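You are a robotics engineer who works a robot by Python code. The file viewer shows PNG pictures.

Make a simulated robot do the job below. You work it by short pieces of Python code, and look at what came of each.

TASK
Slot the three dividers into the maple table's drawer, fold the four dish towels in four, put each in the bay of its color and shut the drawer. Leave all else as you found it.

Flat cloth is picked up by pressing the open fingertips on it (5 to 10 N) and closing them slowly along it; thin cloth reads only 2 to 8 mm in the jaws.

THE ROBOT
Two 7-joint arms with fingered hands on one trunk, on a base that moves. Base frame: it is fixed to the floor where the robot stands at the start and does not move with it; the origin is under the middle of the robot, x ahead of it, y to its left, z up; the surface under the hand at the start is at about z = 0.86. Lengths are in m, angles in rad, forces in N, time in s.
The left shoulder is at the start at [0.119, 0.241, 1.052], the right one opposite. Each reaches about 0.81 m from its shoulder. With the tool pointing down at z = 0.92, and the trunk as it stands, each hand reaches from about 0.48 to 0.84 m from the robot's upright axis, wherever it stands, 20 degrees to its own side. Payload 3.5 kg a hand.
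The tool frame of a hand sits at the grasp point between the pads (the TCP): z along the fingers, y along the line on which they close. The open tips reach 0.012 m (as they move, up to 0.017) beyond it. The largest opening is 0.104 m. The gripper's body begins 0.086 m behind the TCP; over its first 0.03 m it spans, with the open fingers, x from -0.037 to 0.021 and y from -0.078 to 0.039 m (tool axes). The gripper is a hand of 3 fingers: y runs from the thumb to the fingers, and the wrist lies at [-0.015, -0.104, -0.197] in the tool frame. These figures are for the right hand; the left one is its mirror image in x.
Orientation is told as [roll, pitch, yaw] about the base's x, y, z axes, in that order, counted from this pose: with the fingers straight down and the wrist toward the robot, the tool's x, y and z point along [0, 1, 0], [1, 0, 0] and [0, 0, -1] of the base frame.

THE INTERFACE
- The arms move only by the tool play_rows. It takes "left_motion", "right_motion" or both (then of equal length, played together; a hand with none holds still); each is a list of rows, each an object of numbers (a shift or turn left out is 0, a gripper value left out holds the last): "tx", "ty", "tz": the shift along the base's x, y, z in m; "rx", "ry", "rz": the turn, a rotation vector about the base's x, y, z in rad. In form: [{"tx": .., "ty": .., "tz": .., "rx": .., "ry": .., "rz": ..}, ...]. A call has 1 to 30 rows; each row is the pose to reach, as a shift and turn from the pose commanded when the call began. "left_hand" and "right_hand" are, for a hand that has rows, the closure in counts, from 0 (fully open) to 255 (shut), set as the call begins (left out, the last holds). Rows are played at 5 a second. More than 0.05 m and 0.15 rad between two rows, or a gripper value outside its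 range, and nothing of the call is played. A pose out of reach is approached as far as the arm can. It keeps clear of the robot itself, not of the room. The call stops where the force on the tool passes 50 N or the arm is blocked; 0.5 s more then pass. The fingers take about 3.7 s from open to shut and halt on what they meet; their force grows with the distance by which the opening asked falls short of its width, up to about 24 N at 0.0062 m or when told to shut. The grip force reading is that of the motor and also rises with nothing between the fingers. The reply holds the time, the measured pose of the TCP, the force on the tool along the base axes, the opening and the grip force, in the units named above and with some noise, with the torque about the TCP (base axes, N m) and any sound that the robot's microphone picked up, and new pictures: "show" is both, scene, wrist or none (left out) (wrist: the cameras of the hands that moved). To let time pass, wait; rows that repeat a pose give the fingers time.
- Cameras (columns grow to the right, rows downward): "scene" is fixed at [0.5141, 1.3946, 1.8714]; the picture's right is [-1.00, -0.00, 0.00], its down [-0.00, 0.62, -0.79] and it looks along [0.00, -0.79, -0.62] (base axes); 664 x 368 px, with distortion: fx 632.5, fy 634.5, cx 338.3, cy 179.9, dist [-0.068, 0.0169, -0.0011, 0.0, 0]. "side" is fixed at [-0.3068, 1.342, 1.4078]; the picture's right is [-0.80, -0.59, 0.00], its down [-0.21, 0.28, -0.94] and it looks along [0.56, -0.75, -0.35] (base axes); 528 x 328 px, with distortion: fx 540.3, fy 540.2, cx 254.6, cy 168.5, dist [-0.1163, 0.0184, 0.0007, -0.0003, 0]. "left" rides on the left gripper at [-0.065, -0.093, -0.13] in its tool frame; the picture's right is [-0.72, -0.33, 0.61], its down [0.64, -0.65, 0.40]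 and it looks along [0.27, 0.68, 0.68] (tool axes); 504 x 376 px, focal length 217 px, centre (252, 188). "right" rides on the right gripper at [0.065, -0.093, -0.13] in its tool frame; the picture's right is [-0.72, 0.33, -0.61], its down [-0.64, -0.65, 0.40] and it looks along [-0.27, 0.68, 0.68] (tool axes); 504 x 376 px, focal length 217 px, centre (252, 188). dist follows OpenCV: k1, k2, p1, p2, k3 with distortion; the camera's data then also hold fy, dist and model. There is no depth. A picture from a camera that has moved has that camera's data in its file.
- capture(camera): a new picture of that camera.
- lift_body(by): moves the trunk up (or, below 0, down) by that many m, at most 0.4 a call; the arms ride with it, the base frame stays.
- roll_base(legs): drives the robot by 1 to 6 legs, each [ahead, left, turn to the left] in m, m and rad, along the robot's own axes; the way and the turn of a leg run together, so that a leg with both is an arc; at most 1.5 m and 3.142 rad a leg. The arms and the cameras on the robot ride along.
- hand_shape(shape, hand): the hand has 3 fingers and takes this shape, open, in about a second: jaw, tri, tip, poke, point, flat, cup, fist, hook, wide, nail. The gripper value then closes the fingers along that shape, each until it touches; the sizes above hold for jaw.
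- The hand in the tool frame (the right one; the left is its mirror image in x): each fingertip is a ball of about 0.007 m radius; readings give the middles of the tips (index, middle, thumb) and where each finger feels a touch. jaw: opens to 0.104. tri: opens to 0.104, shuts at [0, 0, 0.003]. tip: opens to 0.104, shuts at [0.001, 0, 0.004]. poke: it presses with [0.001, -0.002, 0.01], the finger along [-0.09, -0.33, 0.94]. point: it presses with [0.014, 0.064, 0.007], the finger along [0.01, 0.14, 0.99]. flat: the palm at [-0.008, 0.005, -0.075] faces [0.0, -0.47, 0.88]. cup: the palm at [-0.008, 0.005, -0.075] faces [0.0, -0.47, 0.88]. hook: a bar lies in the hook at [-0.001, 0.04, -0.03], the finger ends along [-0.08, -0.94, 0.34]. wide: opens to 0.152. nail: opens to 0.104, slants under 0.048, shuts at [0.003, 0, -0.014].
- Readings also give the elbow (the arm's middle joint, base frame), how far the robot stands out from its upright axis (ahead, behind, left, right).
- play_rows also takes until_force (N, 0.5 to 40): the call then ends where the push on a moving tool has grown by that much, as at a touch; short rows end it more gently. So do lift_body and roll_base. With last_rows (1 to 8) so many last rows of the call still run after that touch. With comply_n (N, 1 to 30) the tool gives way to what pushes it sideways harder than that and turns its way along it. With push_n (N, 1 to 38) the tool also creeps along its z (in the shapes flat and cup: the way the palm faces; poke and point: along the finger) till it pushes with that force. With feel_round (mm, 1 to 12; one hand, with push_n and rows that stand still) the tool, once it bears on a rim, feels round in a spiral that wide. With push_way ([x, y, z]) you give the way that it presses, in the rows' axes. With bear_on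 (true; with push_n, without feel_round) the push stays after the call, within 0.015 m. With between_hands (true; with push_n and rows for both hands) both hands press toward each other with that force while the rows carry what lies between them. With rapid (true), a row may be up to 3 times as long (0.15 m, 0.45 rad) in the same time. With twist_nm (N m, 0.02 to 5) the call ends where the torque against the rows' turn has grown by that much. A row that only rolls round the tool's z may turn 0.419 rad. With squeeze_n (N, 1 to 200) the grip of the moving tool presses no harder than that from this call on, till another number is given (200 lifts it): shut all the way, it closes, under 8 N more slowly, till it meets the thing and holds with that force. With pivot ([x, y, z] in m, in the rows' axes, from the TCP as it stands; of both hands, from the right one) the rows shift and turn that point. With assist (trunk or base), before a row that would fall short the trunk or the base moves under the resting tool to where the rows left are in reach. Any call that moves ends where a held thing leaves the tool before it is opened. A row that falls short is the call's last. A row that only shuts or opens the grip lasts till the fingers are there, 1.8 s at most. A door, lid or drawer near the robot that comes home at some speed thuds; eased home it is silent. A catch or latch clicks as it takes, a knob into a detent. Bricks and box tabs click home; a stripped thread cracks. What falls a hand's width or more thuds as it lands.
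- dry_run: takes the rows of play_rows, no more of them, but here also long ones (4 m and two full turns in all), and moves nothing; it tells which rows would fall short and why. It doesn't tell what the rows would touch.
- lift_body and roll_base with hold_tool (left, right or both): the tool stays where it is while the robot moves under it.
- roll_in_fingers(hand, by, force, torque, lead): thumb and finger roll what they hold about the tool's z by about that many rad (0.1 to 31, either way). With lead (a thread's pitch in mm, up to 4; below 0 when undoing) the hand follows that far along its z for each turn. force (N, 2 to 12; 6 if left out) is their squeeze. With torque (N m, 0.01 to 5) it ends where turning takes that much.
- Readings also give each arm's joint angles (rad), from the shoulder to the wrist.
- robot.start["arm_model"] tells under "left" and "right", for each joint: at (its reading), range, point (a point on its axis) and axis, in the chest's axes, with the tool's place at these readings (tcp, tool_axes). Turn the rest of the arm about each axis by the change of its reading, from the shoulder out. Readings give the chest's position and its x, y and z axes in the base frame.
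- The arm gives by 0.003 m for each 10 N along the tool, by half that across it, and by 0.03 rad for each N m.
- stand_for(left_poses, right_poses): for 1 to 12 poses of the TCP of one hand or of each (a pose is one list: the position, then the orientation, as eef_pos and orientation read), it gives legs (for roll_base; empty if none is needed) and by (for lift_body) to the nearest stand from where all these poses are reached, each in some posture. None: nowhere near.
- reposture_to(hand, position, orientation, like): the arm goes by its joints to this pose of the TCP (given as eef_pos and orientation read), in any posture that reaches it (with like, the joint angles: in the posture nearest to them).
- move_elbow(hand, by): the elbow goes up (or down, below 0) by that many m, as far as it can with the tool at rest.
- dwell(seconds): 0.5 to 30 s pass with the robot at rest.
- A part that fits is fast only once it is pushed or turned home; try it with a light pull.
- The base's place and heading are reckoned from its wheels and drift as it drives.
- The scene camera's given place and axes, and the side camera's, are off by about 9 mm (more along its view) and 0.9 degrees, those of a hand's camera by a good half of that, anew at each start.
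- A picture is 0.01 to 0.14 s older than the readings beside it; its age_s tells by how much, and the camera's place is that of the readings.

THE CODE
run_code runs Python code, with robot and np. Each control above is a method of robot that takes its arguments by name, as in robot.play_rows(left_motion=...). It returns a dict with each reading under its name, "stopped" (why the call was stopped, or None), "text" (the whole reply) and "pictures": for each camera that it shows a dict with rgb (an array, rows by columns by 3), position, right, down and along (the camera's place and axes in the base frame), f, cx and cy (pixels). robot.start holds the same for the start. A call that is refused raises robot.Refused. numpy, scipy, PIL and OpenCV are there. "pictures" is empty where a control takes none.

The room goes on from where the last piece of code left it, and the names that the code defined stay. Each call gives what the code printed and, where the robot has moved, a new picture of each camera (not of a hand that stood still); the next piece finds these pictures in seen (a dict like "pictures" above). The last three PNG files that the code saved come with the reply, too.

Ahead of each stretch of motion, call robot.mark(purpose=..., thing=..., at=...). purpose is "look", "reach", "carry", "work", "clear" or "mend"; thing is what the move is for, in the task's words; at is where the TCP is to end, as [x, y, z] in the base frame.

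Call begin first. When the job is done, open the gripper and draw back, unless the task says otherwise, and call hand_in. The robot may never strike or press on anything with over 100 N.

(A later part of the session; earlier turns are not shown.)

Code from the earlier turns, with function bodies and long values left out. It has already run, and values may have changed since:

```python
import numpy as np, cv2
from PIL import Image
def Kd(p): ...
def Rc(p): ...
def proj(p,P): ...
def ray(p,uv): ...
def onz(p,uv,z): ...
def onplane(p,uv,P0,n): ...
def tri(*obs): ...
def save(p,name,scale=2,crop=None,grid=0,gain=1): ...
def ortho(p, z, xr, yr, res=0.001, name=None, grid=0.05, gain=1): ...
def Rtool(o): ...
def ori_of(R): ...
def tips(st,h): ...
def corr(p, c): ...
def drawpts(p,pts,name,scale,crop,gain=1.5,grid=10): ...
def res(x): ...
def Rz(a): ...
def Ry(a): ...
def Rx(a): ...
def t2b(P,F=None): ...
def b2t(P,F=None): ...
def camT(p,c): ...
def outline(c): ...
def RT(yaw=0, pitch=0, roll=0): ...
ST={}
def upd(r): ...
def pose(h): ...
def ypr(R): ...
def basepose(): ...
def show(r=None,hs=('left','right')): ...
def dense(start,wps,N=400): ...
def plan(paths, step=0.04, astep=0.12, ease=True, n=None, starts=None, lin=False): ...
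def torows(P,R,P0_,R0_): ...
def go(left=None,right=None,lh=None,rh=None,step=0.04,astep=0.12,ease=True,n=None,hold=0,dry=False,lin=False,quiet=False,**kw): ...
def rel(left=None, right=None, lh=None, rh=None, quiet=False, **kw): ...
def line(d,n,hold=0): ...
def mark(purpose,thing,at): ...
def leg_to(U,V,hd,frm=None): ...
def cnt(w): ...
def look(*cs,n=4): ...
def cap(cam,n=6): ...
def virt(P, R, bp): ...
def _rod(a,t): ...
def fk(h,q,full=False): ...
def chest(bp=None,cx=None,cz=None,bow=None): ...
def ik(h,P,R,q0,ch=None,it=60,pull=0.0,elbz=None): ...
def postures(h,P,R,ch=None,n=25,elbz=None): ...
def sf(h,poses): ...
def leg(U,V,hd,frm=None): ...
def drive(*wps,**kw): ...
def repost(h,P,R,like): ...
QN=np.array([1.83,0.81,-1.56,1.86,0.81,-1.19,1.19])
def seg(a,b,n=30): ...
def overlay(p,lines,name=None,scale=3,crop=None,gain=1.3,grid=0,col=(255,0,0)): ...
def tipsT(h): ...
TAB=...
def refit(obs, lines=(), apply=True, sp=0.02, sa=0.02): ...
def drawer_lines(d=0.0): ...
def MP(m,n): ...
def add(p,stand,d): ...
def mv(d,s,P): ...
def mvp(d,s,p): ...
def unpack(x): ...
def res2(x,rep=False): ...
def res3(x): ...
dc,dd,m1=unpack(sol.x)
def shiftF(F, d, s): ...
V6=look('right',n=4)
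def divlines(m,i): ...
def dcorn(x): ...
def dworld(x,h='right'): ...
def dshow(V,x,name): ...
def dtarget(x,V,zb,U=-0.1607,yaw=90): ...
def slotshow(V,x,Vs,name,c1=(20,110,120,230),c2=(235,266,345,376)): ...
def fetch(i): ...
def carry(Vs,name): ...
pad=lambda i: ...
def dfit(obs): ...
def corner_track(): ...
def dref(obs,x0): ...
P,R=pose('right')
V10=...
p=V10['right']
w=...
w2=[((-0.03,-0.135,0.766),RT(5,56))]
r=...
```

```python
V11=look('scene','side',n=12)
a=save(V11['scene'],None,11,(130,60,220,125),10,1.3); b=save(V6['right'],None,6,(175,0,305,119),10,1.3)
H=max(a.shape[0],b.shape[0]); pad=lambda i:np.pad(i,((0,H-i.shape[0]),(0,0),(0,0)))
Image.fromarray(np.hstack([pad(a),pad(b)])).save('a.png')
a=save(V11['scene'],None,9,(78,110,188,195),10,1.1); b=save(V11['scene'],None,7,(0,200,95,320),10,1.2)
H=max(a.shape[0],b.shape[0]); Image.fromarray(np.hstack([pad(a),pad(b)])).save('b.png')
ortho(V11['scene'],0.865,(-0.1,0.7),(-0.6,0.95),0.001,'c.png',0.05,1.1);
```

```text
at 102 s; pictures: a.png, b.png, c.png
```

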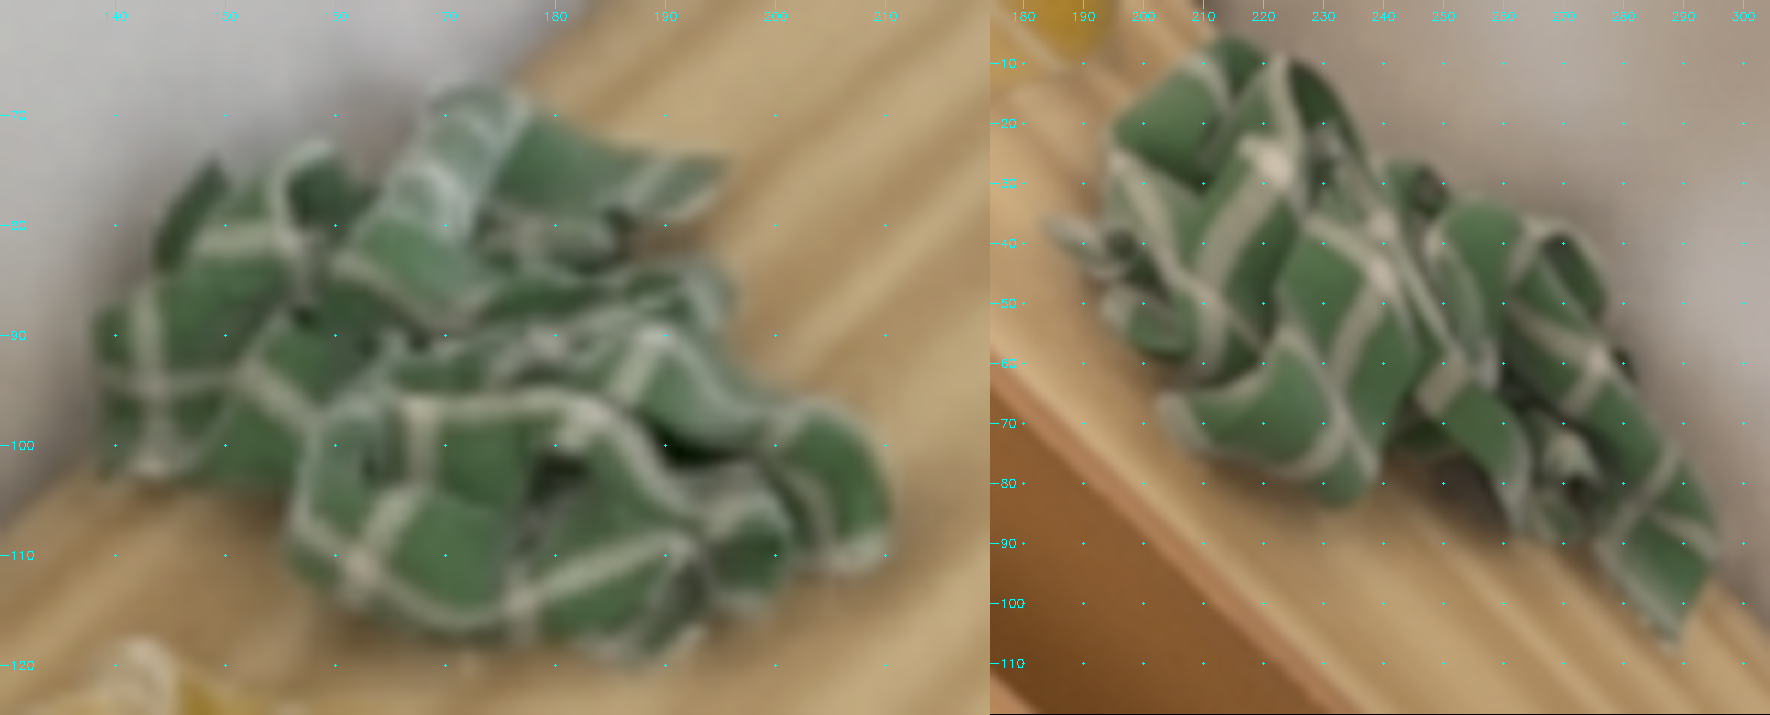

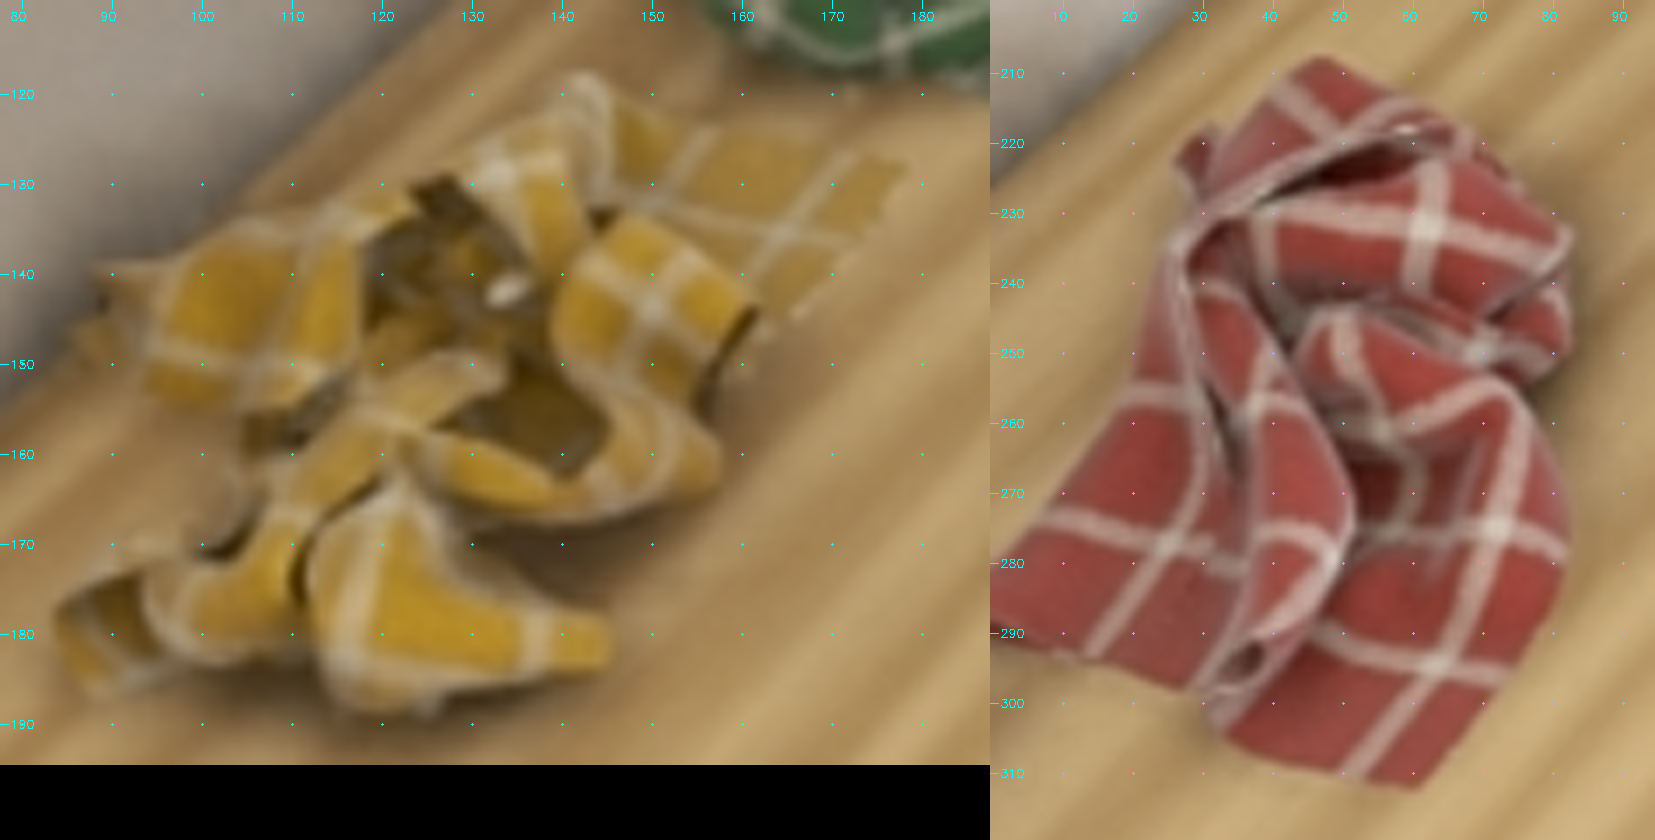

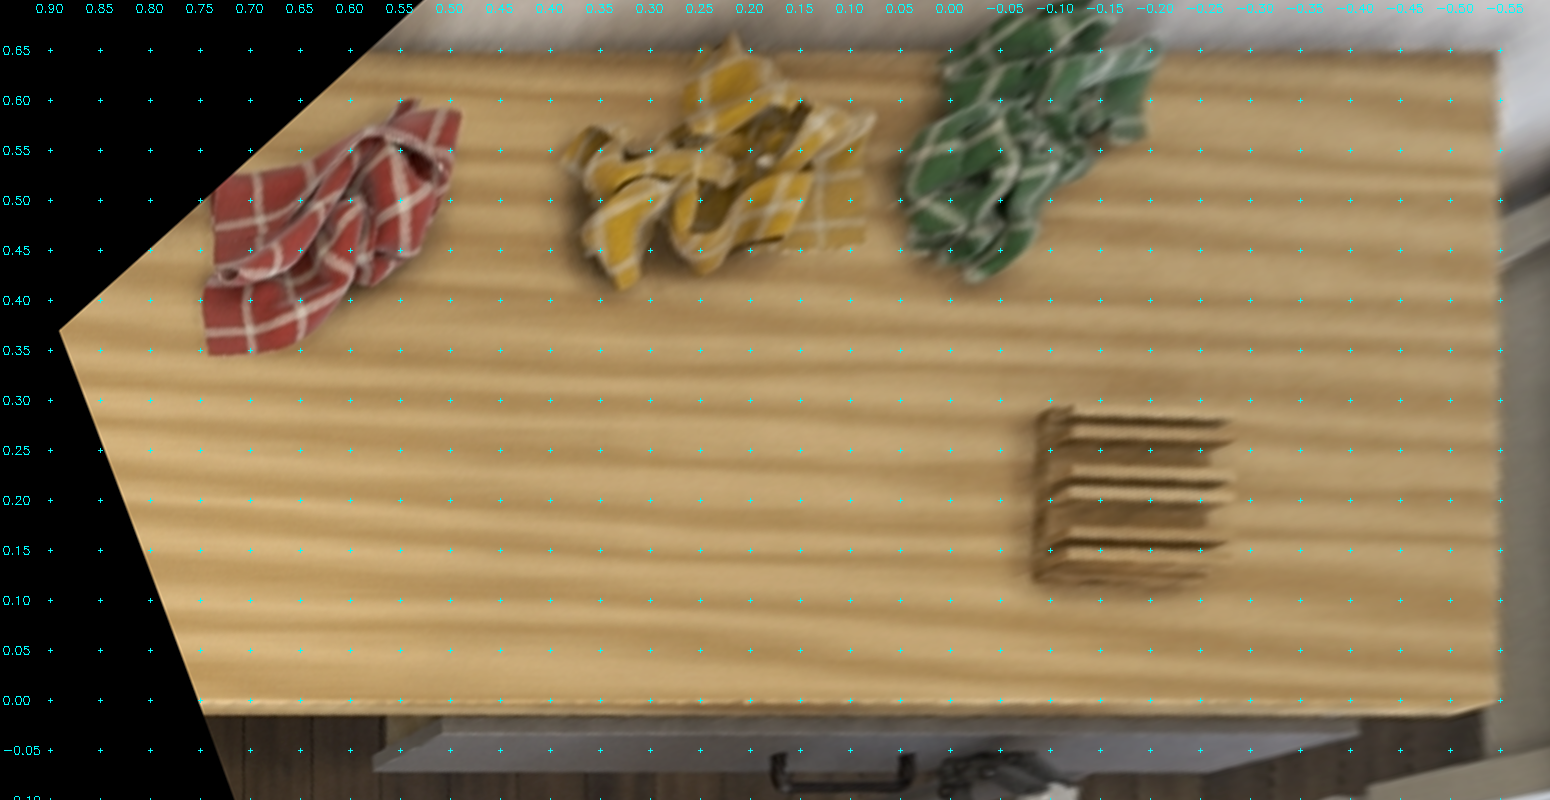

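```python
b=basepose(); print(b, ST['chest axes'], ST['trunk travel left (down, up)'])
import re
def probe(h,P,R):
    r=robot.dry_run(**{h+'_motion':torows([np.array(P,float)],[R],*pose(h))}); return r['text'].split('\n')[0]
for z in (0.87,1.1,1.4):
  for x in (0.76,0.80,0.84,0.88,0.92,0.98):
    t=probe('right',(b[0]+x,b[1]-0.225,z),RT(0,0)); m=re.search(r'rad; (.*?)(; with assist|\))',t); print(z,x,m.group(1) if m else t)
```

```text
[-0.8554  0.0968 -0.2533] [[0.9075, -0.3154, -0.2773], [0.3283, 0.9446, -0.0001], [0.2619, -0.091, 0.9608]] [-0.15, 0.604]
0.87 0.76 every row is in reach
0.87 0.8 every row is in reach
0.87 0.84 the last pose is in reach with the trunk moved by -0.1 m
0.87 0.88 no clear posture reaches the last pose from here; it does with the base 0.1 m ahead and 0.0 to the left and the trunk moved by -0.15
0.87 0.92 no clear posture reaches the last pose from here; it does with the base 0.2 m ahead and 0.0 to the left
0.87 0.98 no clear posture reaches the last pose from here; it does with the base 0.2 m ahead and 0.0 to the left and the trunk moved by -0.15
1.1 0.76 no clear posture reaches the last pose from here; it does with the base 0.1 m ahead and 0.0 to the left; it does with the tool turned by [-0.087, -0.244, 0.0] rad about the base axes
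1.1 0.8 no clear posture reaches the last pose from here; it does with the base 0.1 m ahead and 0.0 to the left; it does with the tool turned by [-0.175, -0.489, 0.0] rad about the base axes
1.1 0.84 no clear posture reaches the last pose from here; it does with the base 0.2 m ahead and 0.0 to the left
1.1 0.88 no clear posture reaches the last pose from here; it does with the base 0.2 m ahead and 0.0 to the left
1.1 0.92 no clear posture reaches the last pose from here; it does with the base 0.3 m ahead and 0.0 to the left
1.1 0.98 no clear posture reaches the last pose from here; it does with the base 0.3 m ahead and 0.0 to the left
1.4 0.76 no clear posture reaches the last pose from here; it does with the base 0.2 m ahead and 0.0 to the left and the trunk moved by 0.3
1.4 0.8 no clear posture reaches the last pose from here; it does with the base 0.2 m ahead and 0.0 to the left and the trunk moved by 0.3
1.4 0.84 no clear posture reaches the last pose from here; it does with the base 0.3 m ahead and 0.0 to the left and the trunk moved by 0.15
1.4 0.88 no clear posture reaches the last pose from here; it does with the base 0.3 m ahead and 0.0 to the left and the trunk moved by 0.3
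1.4 0.92 no clear posture reaches the last pose from here; it does with the base 0.3 m ahead and 0.0 to the left and the trunk moved by 0.3
1.4 0.98 no clear posture reaches the last pose from here; it does with the base 0.45 m ahead and 0.0 to the left and the trunk moved by 0.15
at 102 s; pictures: scene, side
```

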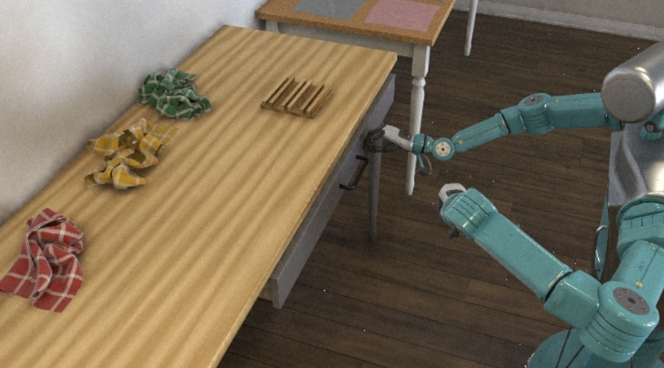

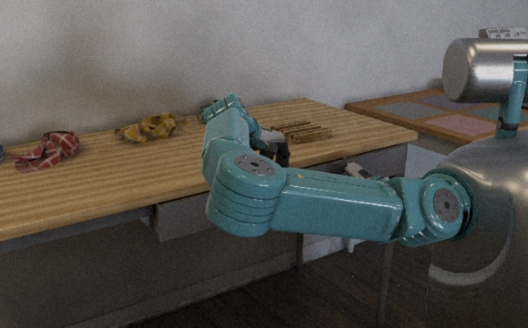

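```python
b=basepose()
w=[((-0.10,-0.135,0.80),RT(8,50)),((-0.2,-0.14,0.93),RT(15,25)),((b[0]+0.55,b[1]-0.22,1.06),RT(15,0))]
r=go(right=w,dry=True)
Pl,Rl=(b[0]+0.55,b[1]+0.30,1.06),RT(-15,0)
q,e,el,m=ik('left',Pl,Rl,QN,None,100,0.3,1.12); print(q,e,el,m)
if 'every row' in r['text']:
    mark('clear','drawer',w[-1][0]); go(right=w,rh=cnt(0.05))
    mark('reach','red towel',(0.49,0.72,0.87)); repost('left',Pl,Rl,q)
    drive((-0.29,0.55,0))
    V12=look('right','left','scene',n=6)
    overlay(V12['right'],TAB,'a.png',3,None,1.1,20); overlay(V12['left'],TAB,'b.png',3,None,1.1,20)
```

```text
12 rows: every row is in reach
right fingertips at the last pose, as now bent (base frame): [[0.194, 0.006, 1.055], [0.189, -0.011, 1.056], [0.184, 0.0, 1.057]]
[ 2.234   1.1145 -1.3454  1.8114  1.5865 -1.5012  0.4721] 1.670937213032476e-05 [-0.5882  0.5926  1.1156] 0.5059448660572101
t=105.1 stopped=None base [-0.855  0.097 -0.253] chest z 1.056
  right [-0.305  -0.1235  1.0595] [14.8  0.4 -0.3] F [-0.2  0.   0. ] w 0.0504 gf 0.0 elb [-0.58 -0.37  1.19] q [2.62, 0.92, -1.84, 1.88, 1.69, -1.27, 0.71]
  | right joints allow a turn about the tool's z of: [2.269, -1.92]
t=109.9 stopped=None base [-0.855  0.097 -0.253] chest z 1.0562
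  left [-0.306  0.397  1.06 ] [-14.9   0.2   0.1] F [ 0.1 -0.2  0.1] w 0.0323 gf 0.0 elb [-0.59  0.59  1.11] q [2.19, 1.11, -1.29, 1.82, 1.57, -1.52, 0.48]
t=113.9 stopped=None base [-0.284  0.529 -0.196] chest z 1.0562
  left [0.2617 0.8318 1.0606] [-14.7   0.2   0.1] F [ 0.2  0.1 -0.2] w 0.0323 gf 0.2 elb [-0.02  1.03  1.11] q [2.19, 1.11, -1.29, 1.82, 1.57, -1.52, 0.48]
  right [0.264  0.3117 1.0598] [14.9  0.4 -0.3] F [ 0.2 -1.1 -0.6] w 0.0504 gf 0.1 elb [-0.01  0.07  1.19] q [2.63, 0.91, -1.85, 1.87, 1.69, -1.26, 0.71]
at 114 s; pictures: scene, right, left, side, a.png, b.png
```

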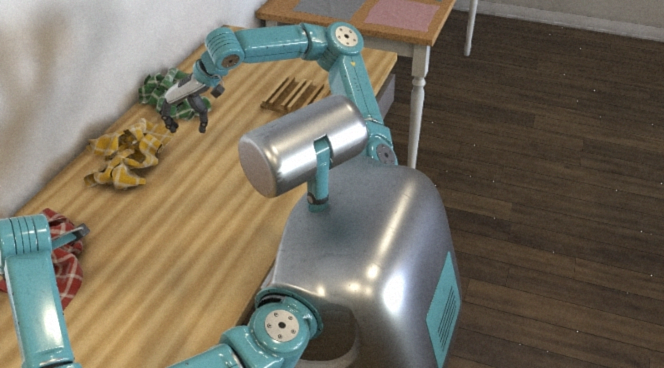

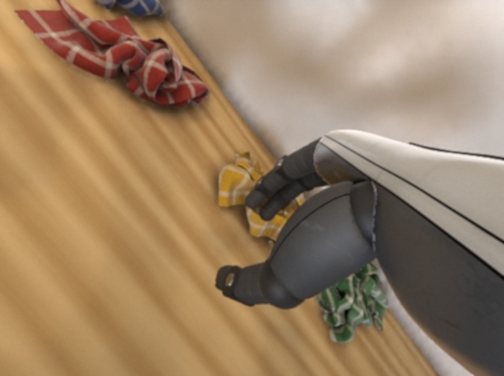

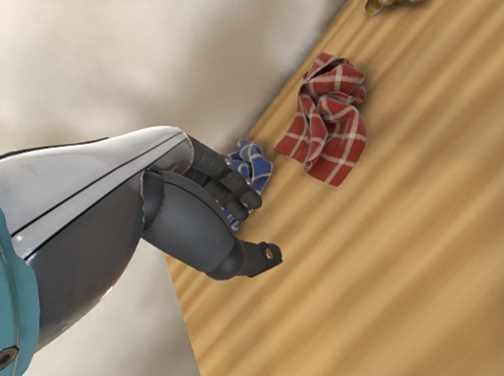

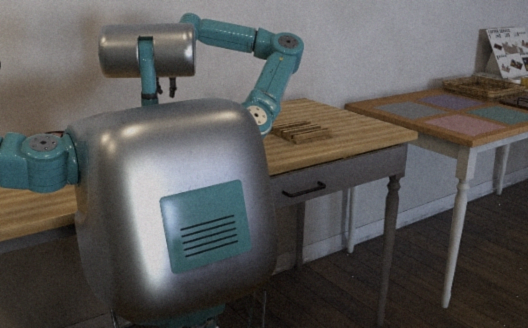

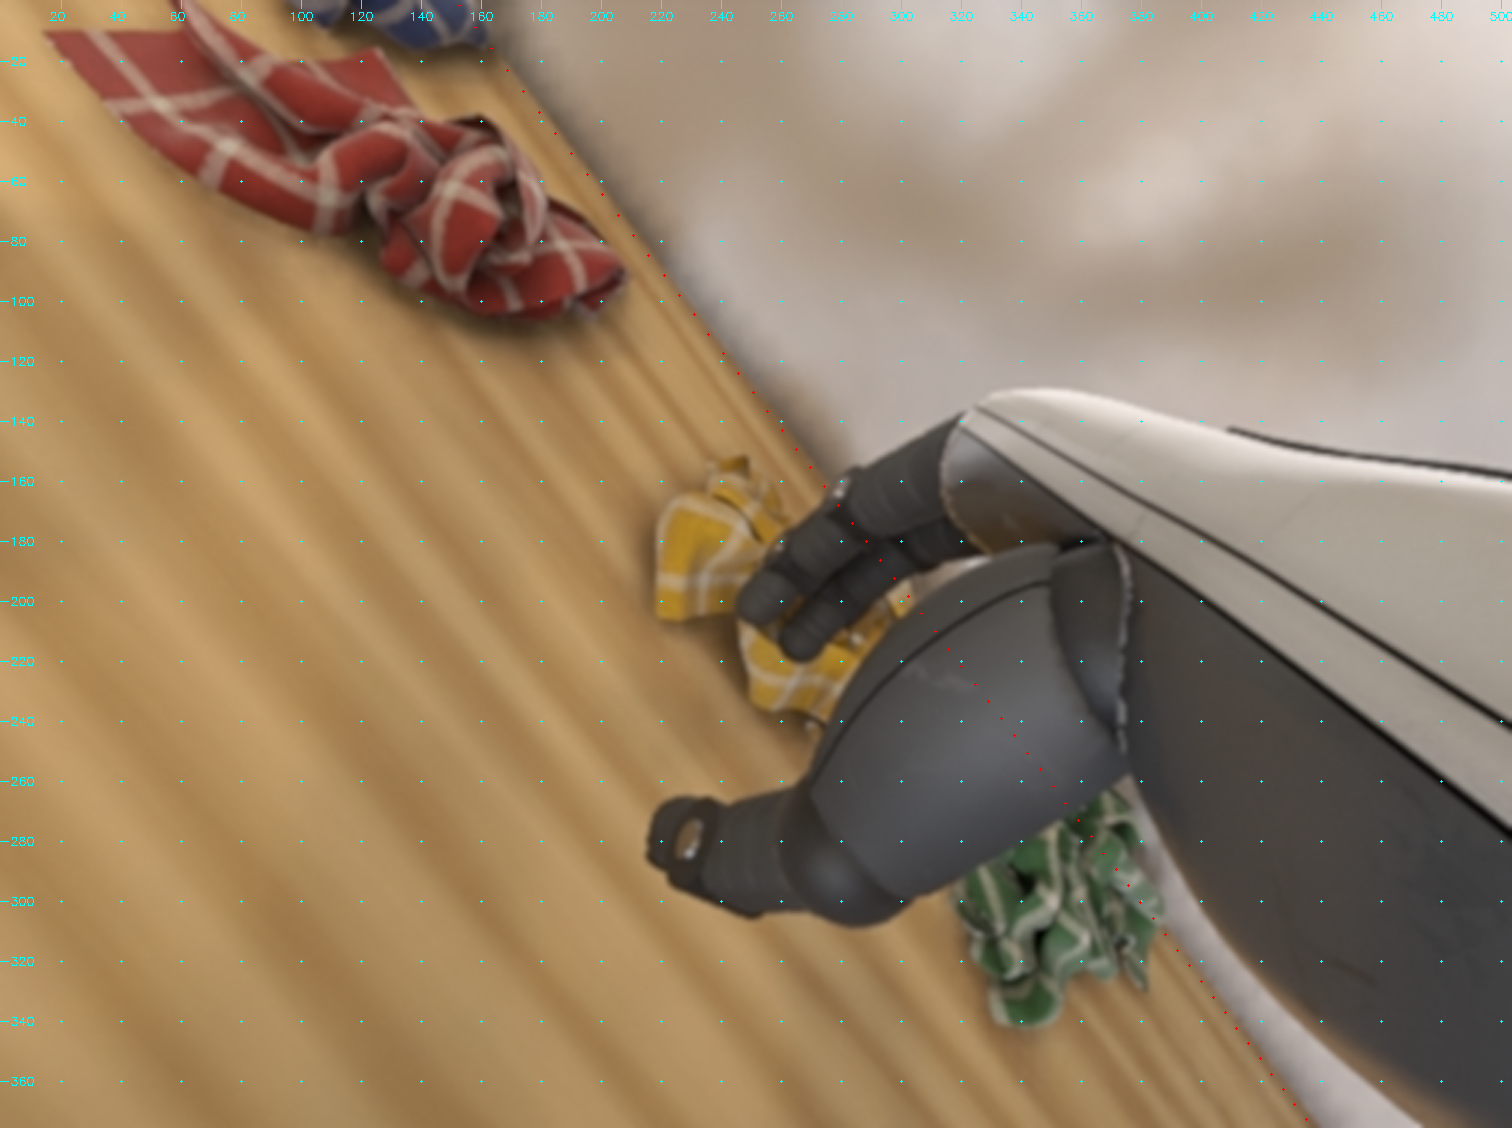

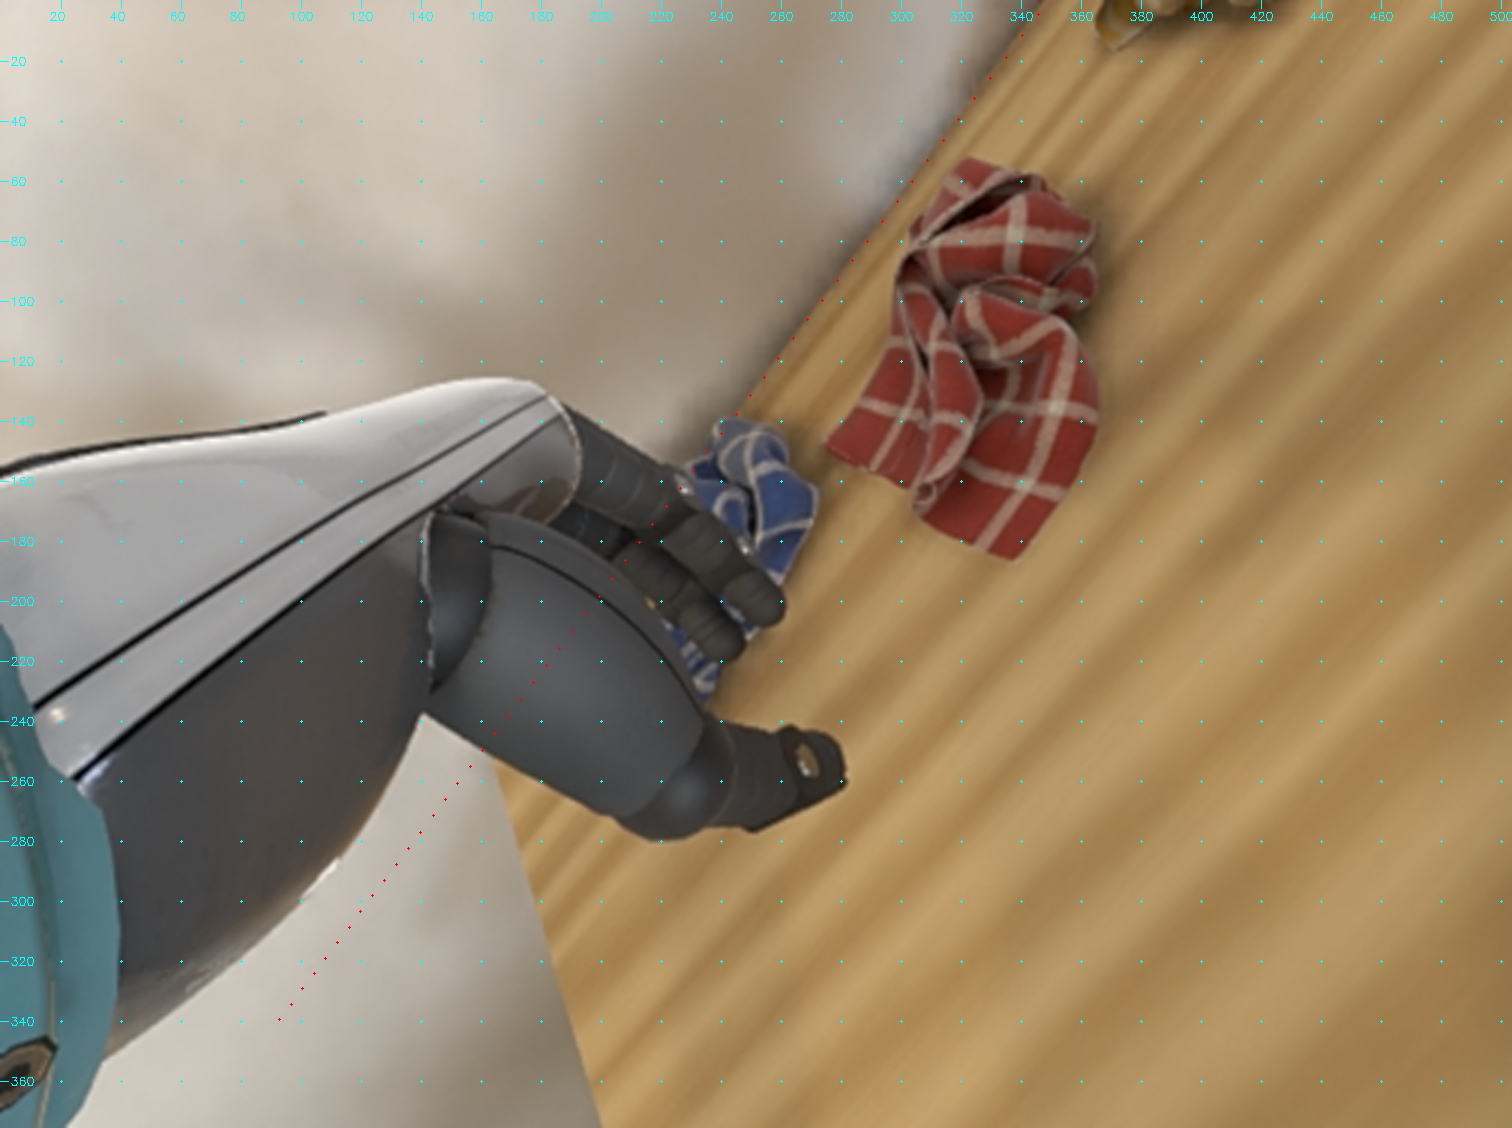

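```python
ZT=0.859
cA=onz(V11['scene'],(61,312.2),0.8605); print('A scene',cA)
l,r_=V12['left'],V12['right']
refit([(l,cA,(338,186.3)),(r_,cA,(14,10))],[(l,(0.6548,0,ZT),(0.6548,1,ZT),(338,10)),(l,(0.6548,0,ZT),(0.6548,1,ZT),(262,108)),(r_,(0.6548,0,ZT),(0.6548,1,ZT),(436,370)),(r_,(0.6548,0,ZT),(0.6548,1,ZT),(230,102))])
V12=look('right','left','scene',n=4); l,r_=V12['left'],V12['right']
print(tri((l,(338,186.3)),(r_,(14,10)),(V11['scene'],(61,312.2))),tri((l,(273.5,147.5)),(r_,(125,15))))
print(onz(l,(164,252),ZT),onz(l,(200,374),ZT))
a=ortho(l,0.862,(0.25,0.68),(0.42,1.0),0.0007,None,0.05); b=ortho(r_,0.862,(0.25,0.68),(0.42,1.0),0.0007,None,0.05)
Image.fromarray(np.hstack([a,b])).save('a.png'); show()
```

```text
A scene [0.3481 0.7383 0.8605]
drift [ 0.001   0.0051 -0.0117] res px [-0.9  0.4 -0.   1.4  1.1  3.6 -0.2  0. ]
(array([0.3474, 0.7381, 0.8619]), [0.9, 0.8, 0.4]) (array([0.5196, 0.7362, 0.8755]), [0.6, 0.7])
[0.637  1.1331 0.859 ] [0.3281 1.1366 0.859 ]
t=113.9 stopped=None base [-0.283  0.534 -0.866] chest z 1.0562
  left [0.2662 0.8305 1.0606] [-15.4   0.2   0.1] F [ 0.2  0.1 -0.2] w 0.0323 gf 0.2 elb [-0.01  1.03  1.11] q [2.19, 1.11, -1.29, 1.82, 1.57, -1.52, 0.48]
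  right [0.2624 0.3104 1.0598] [14.2  0.4 -0.3] F [ 0.2 -1.1 -0.6] w 0.0504 gf 0.1 elb [-0.02  0.07  1.19] q [2.63, 0.91, -1.85, 1.87, 1.69, -1.26, 0.71]
at 114 s; pictures: a.png
```

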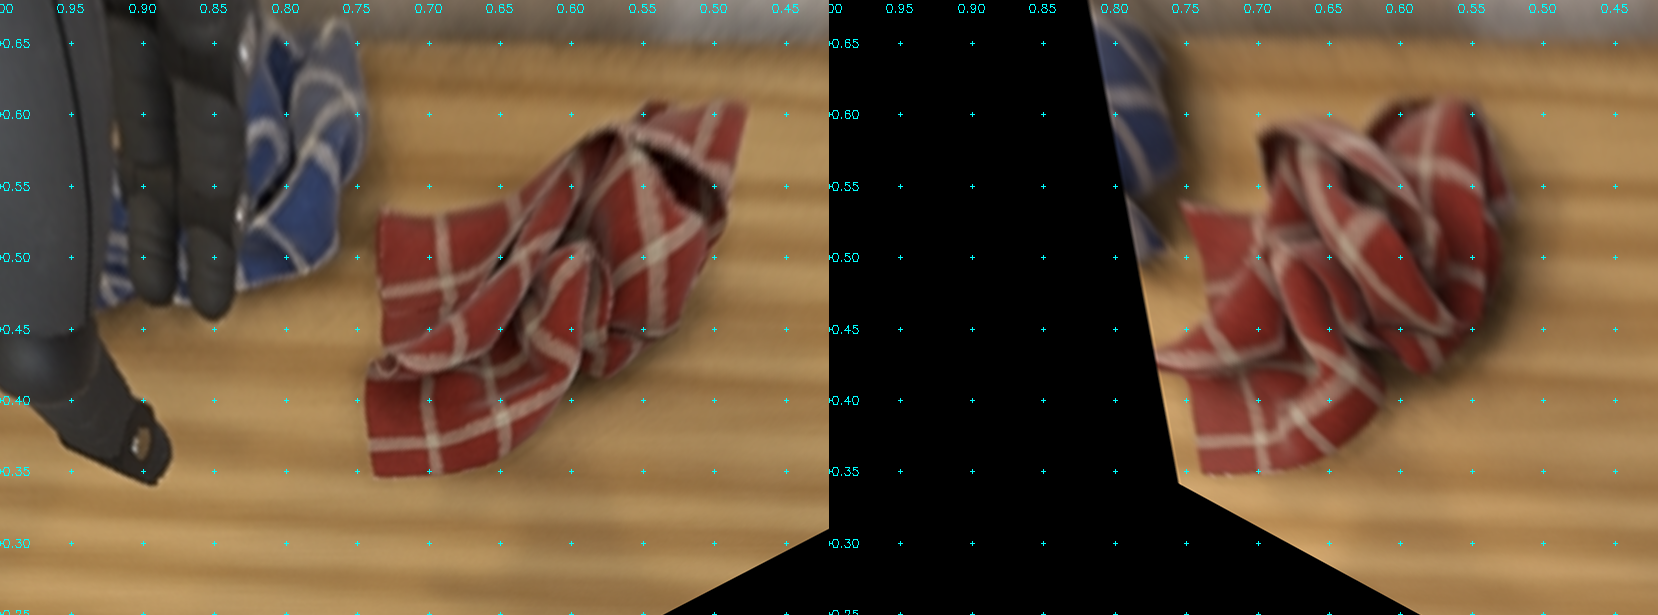

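```python
mark('reach','red towel',(0.503,0.718,0.872))
drive((-0.265,0.61,0))
g=np.array([0.502,0.717,0.872])
w=[(g+[-0.06,0.03,0.10],RT(-28)),(g+[0,0,0.035],RT(-30))]
r=go(left=w,dry=True)
if 'every row' in r['text']:
    go(left=w,lh=cnt(0.042))
    V=look('left','right')
    tp=tipsT('left'); dn=[np.r_[t[:2],0.862] for t in tp]
    overlay(V['left'],dn+TAB,'a.png',4,(160,100,420,340),1.2,20,(0,255,0)); overlay(V['right'],dn+TAB,'b.png',4,(20,0,320,200),1.2,20,(0,255,0))
```

```text
t=115.4 stopped=None base [-0.264  0.606  0.28 ] chest z 1.0561
  left [0.2786 0.915  1.0603] [-14.4   0.2   0.1] F [-0.1  0.1  0.1] w 0.0323 gf 0.1 elb [-0.    1.11  1.11] q [2.19, 1.11, -1.29, 1.82, 1.57, -1.52, 0.48]
  right [0.2839 0.3948 1.0596] [15.2  0.4 -0.3] F [ 0.4 -0.4 -0.2] w 0.0504 gf 0.1 elb [0.01 0.15 1.19] q [2.63, 0.91, -1.85, 1.88, 1.69, -1.26, 0.71]
10 rows: every row is in reach
left fingertips at the last pose, as now bent (base frame): [[1.236, 0.515, 0.903], [1.248, 0.527, 0.903], [1.207, 0.555, 0.904]]
t=117.9 stopped=None base [-0.264  0.607  0.28 ] chest z 1.0561
  left [0.5021 0.7179 0.9066] [-30.   -0.1  -0.1] F [ 0.2  0.7 -0.1] w 0.0403 gf 0.1 elb [0.15 0.86 1.07] q [1.88, 0.13, -1.33, 0.55, 1.47, -1.09, -0.14]
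  | left joints allow a turn about the tool's z of: [0.0, -1.047]
at 118 s; pictures: scene, right, left, side, a.png, b.png
```

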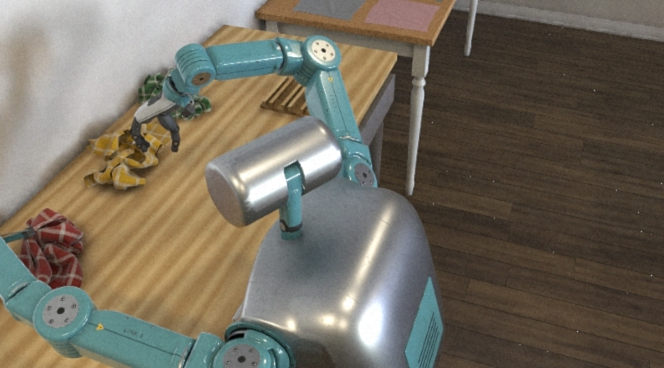

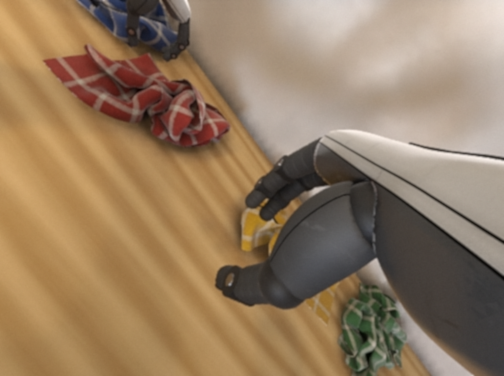

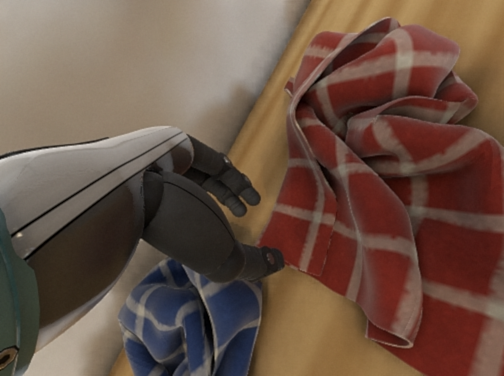

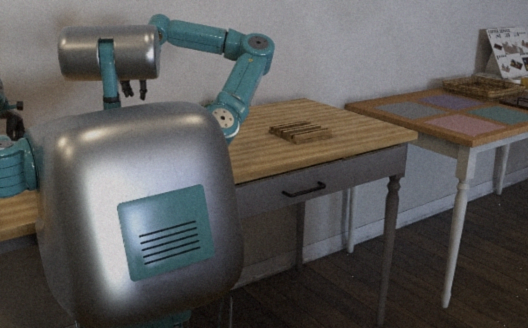

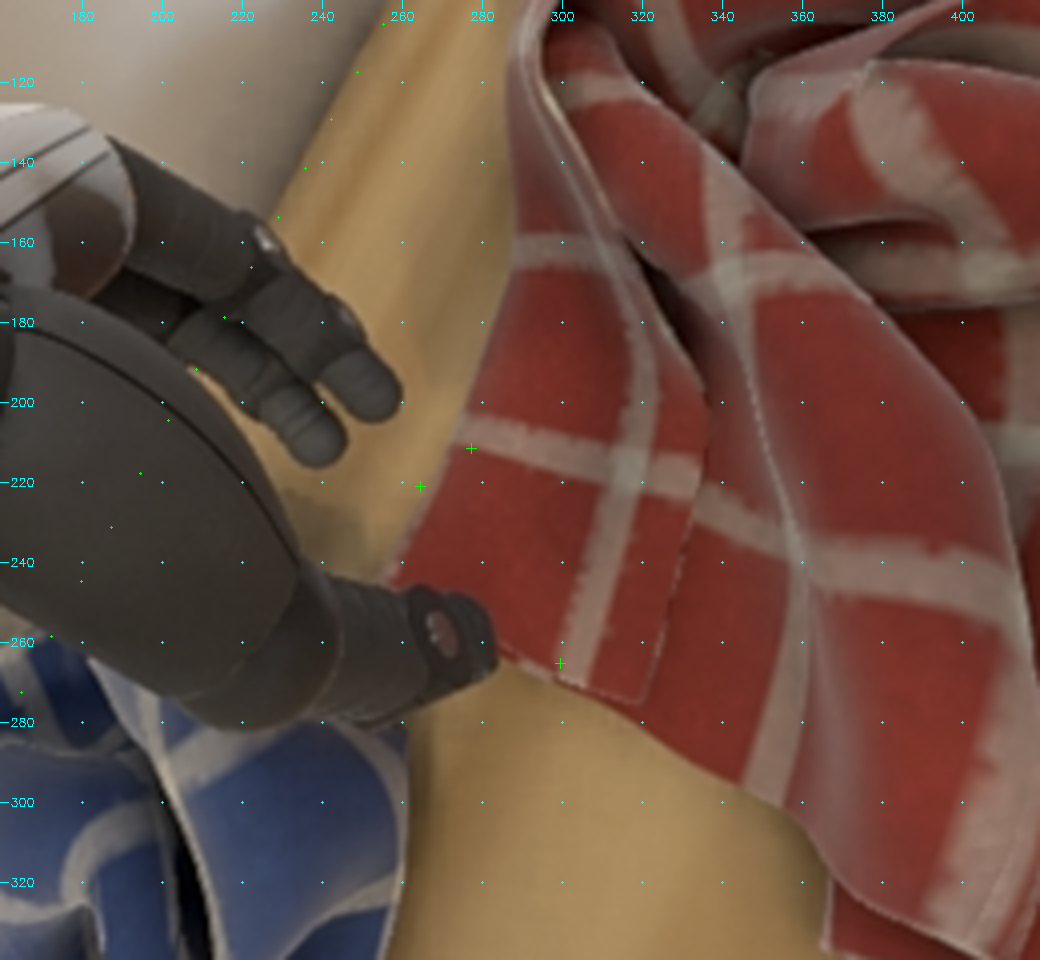

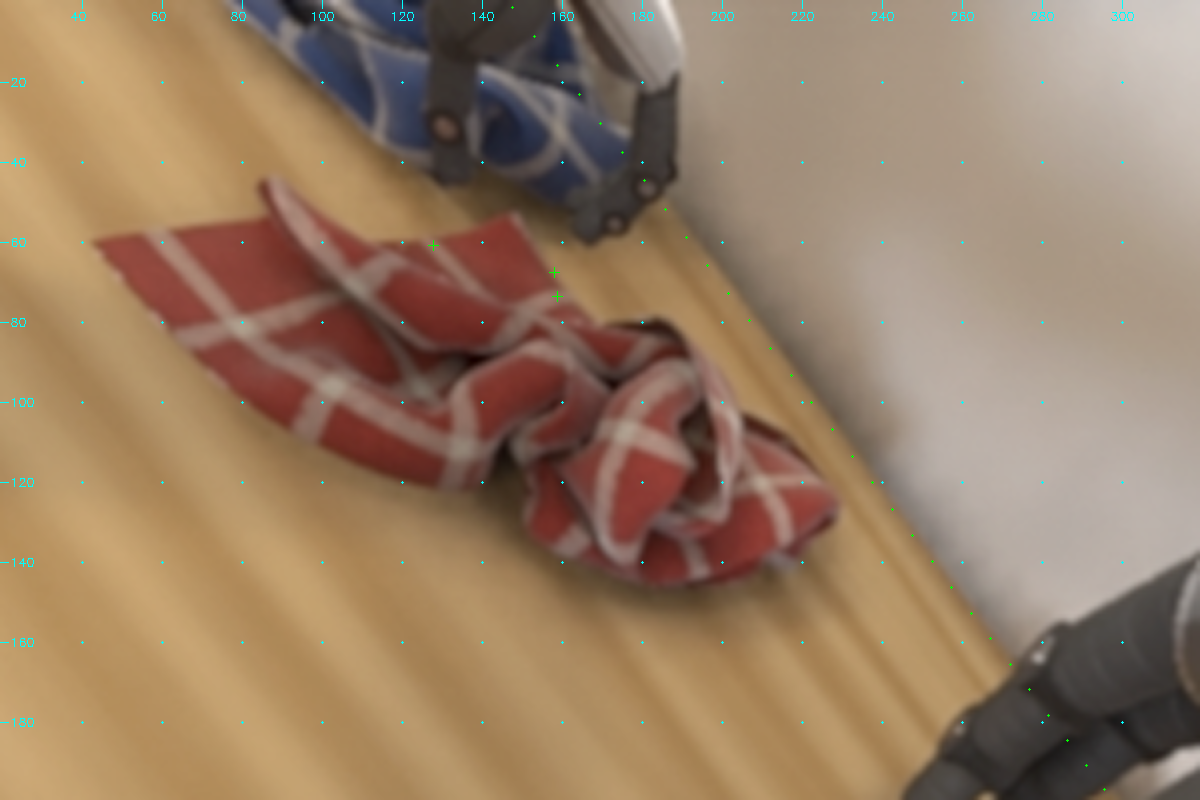

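```python
l,r_=V['left'],V['right']
print(onz(r_,(42.5,60),0.861))
refit([(r_,cA,(42.5,60)),(r_,(0.5196,0.7362,0.8755),(148,52.5))],[(l,(0.6548,0,ZT),(0.6548,1,ZT),(254,102)),(l,(0.6548,0,ZT),(0.6548,1,ZT),(231,147)),(r_,(0.6548,0,ZT),(0.6548,1,ZT),(269,166))])
g=np.array([0.362,0.719,0.872])
w=[((0.44,0.725,0.935),RT(-15)),(g+[0,0,0.035],RT(0)),(g+[0,0,0.008],RT(0))]
mark('reach','red towel',g)
go(left=w,lh=cnt(0.036),step=0.03)
V=look('left','right')
tp=tipsT('left'); dn=[np.r_[t[:2],0.861] for t in tp]
overlay(V['left'],dn,'a.png',4,(160,100,420,340),1.2,20,(0,255,0)); overlay(V['right'],dn,'b.png',5,(0,0,200,140),1.2,20,(0,255,0));
```

```text
[0.3478 0.7393 0.861 ]
drift [ 0.0003 -0.0054  0.0059] res px [ 0.3 -0.2 -0.3  0.2  1.4  0.1 -3.2]
t=119.7 stopped=None base [-0.263  0.601  0.62 ] chest z 1.0568
  left [0.3622 0.719  0.8807] [-0.   0.1 -0.1] F [0.1 0.8 0.7] w 0.037 gf 0.0 elb [0.12 0.98 1.07] q [1.93, 0.54, -1.59, 1.72, 1.03, -1.34, 1.24]
  | left joints allow a turn about the tool's z of: [2.094, -1.92]
at 120 s; pictures: scene, left, side, a.png, b.png
```

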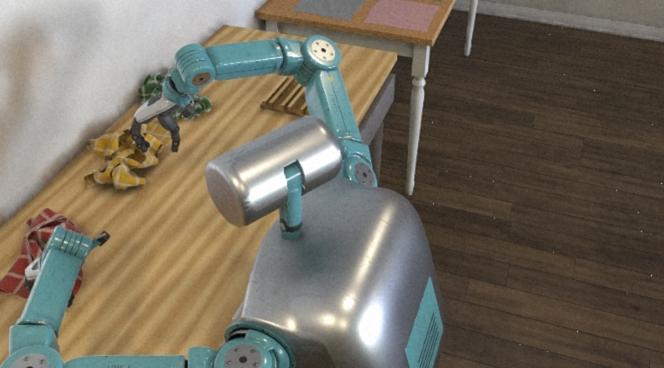

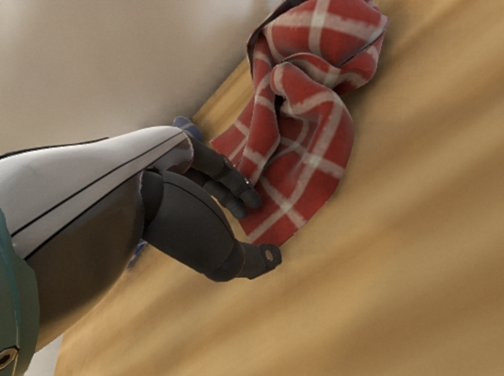

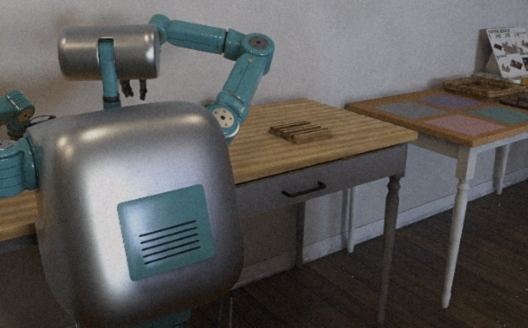

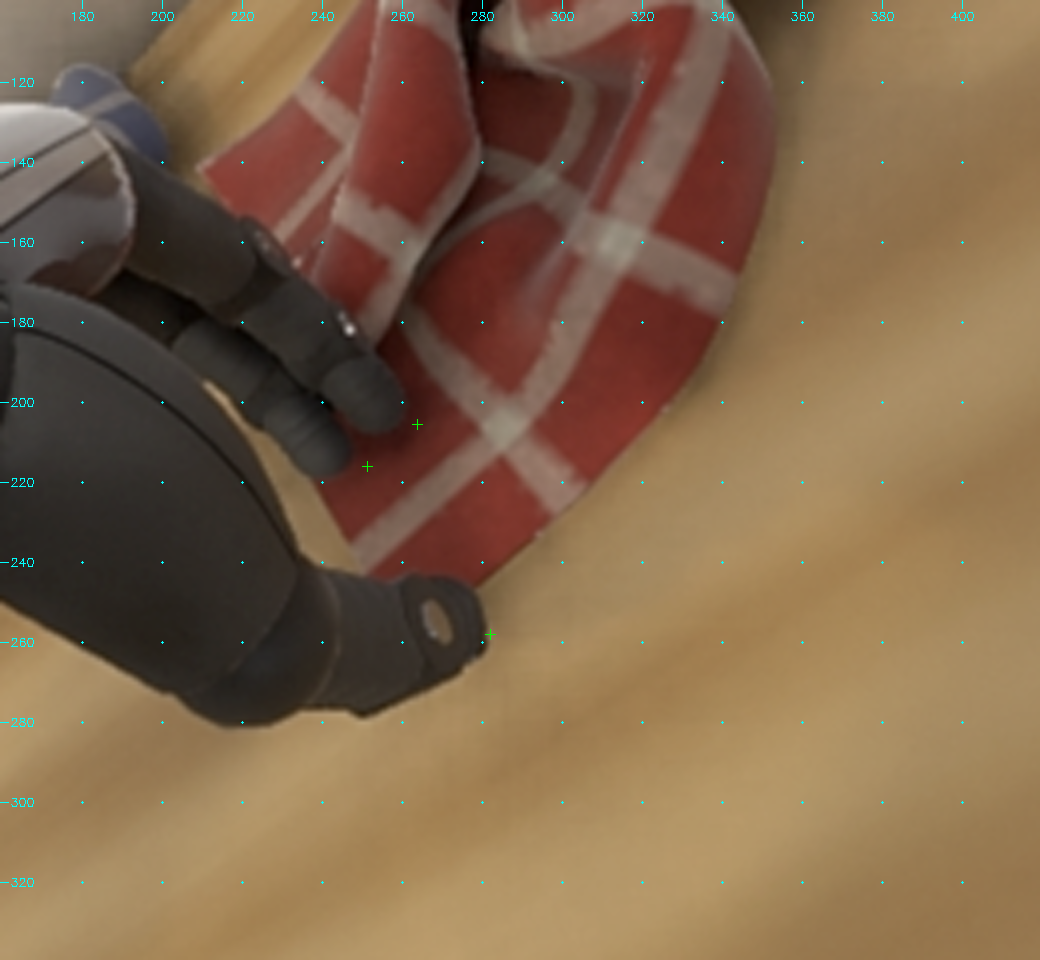

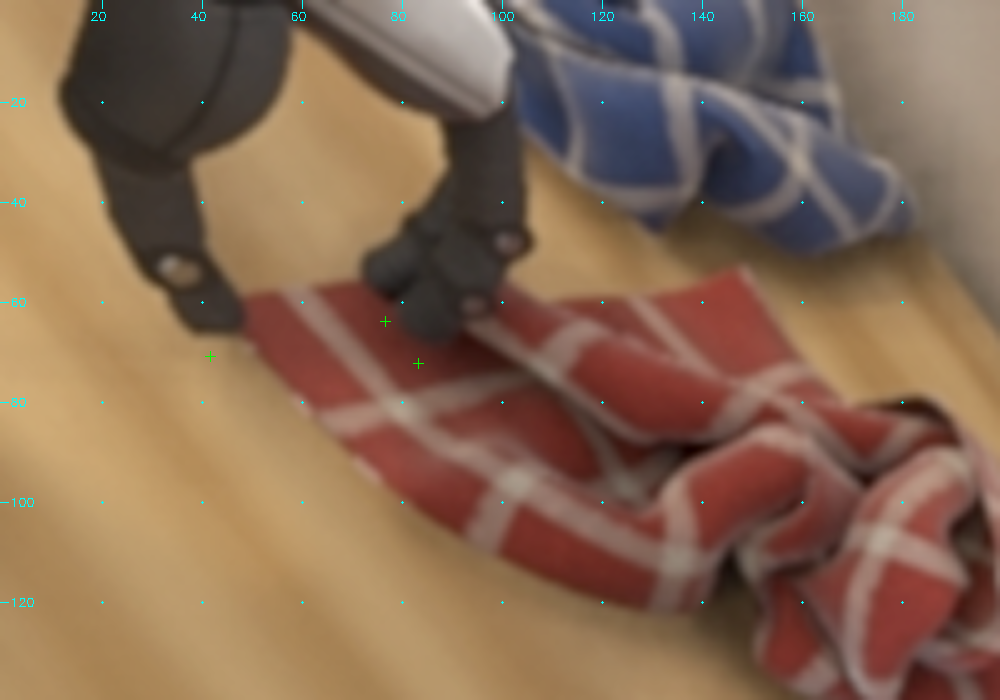

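```python
mark('work','red towel',(0.362,0.719,0.870))
rel(left=[(0,0,-0.005),(0,0,-0.008),(0,0,-0.008),(0,0,-0.008),(0,0,-0.008)],push_n=6)
print(ST['left_fingertips'])
rel(left=[(0,0,0)]*8,lh=255,push_n=6)
print(ST['left_fingertips'])
V=look('left','right')
a=save(V['left'],None,4,(160,100,420,340),20,1.3); b=save(V['right'],None,6,(0,0,140,160),20,1.3)
Image.fromarray(np.hstack([a,b])).save('a.png')
```

```text
t=121.3 stopped=None base [-0.263  0.601  0.62 ] chest z 1.0569
  left [0.3623 0.7184 0.8727] [-0.1  0.6 -0.1] F [0.1 0.1 6.2] w 0.0357 gf 0.0 elb [0.12 0.98 1.07] q [1.91, 0.55, -1.59, 1.73, 1.01, -1.33, 1.25]
  | left joints allow a turn about the tool's z of: [2.094, -1.92]
[[-0.0059, 0.0249, 0.0038], [0.0099, 0.0249, 0.0041], [0.0004, -0.026, 0.0024]]
t=124.8 stopped=None base [-0.263  0.601  0.62 ] chest z 1.0569
  left [0.3622 0.7183 0.8723] [-0.   0.2 -0. ] F [-0.3  0.4  5.5] w 0.0 gf 24.1 elb [0.12 0.98 1.07] q [1.91, 0.54, -1.59, 1.72, 1.01, -1.33, 1.24]
  | left joints allow a turn about the tool's z of: [2.094, -1.92]
[[-0.0064, -0.0035, 0.0019], [0.0129, 0.0011, 0.0036], [0.0031, -0.0042, 0.0024]]
at 125 s; pictures: scene, left, side, a.png
```

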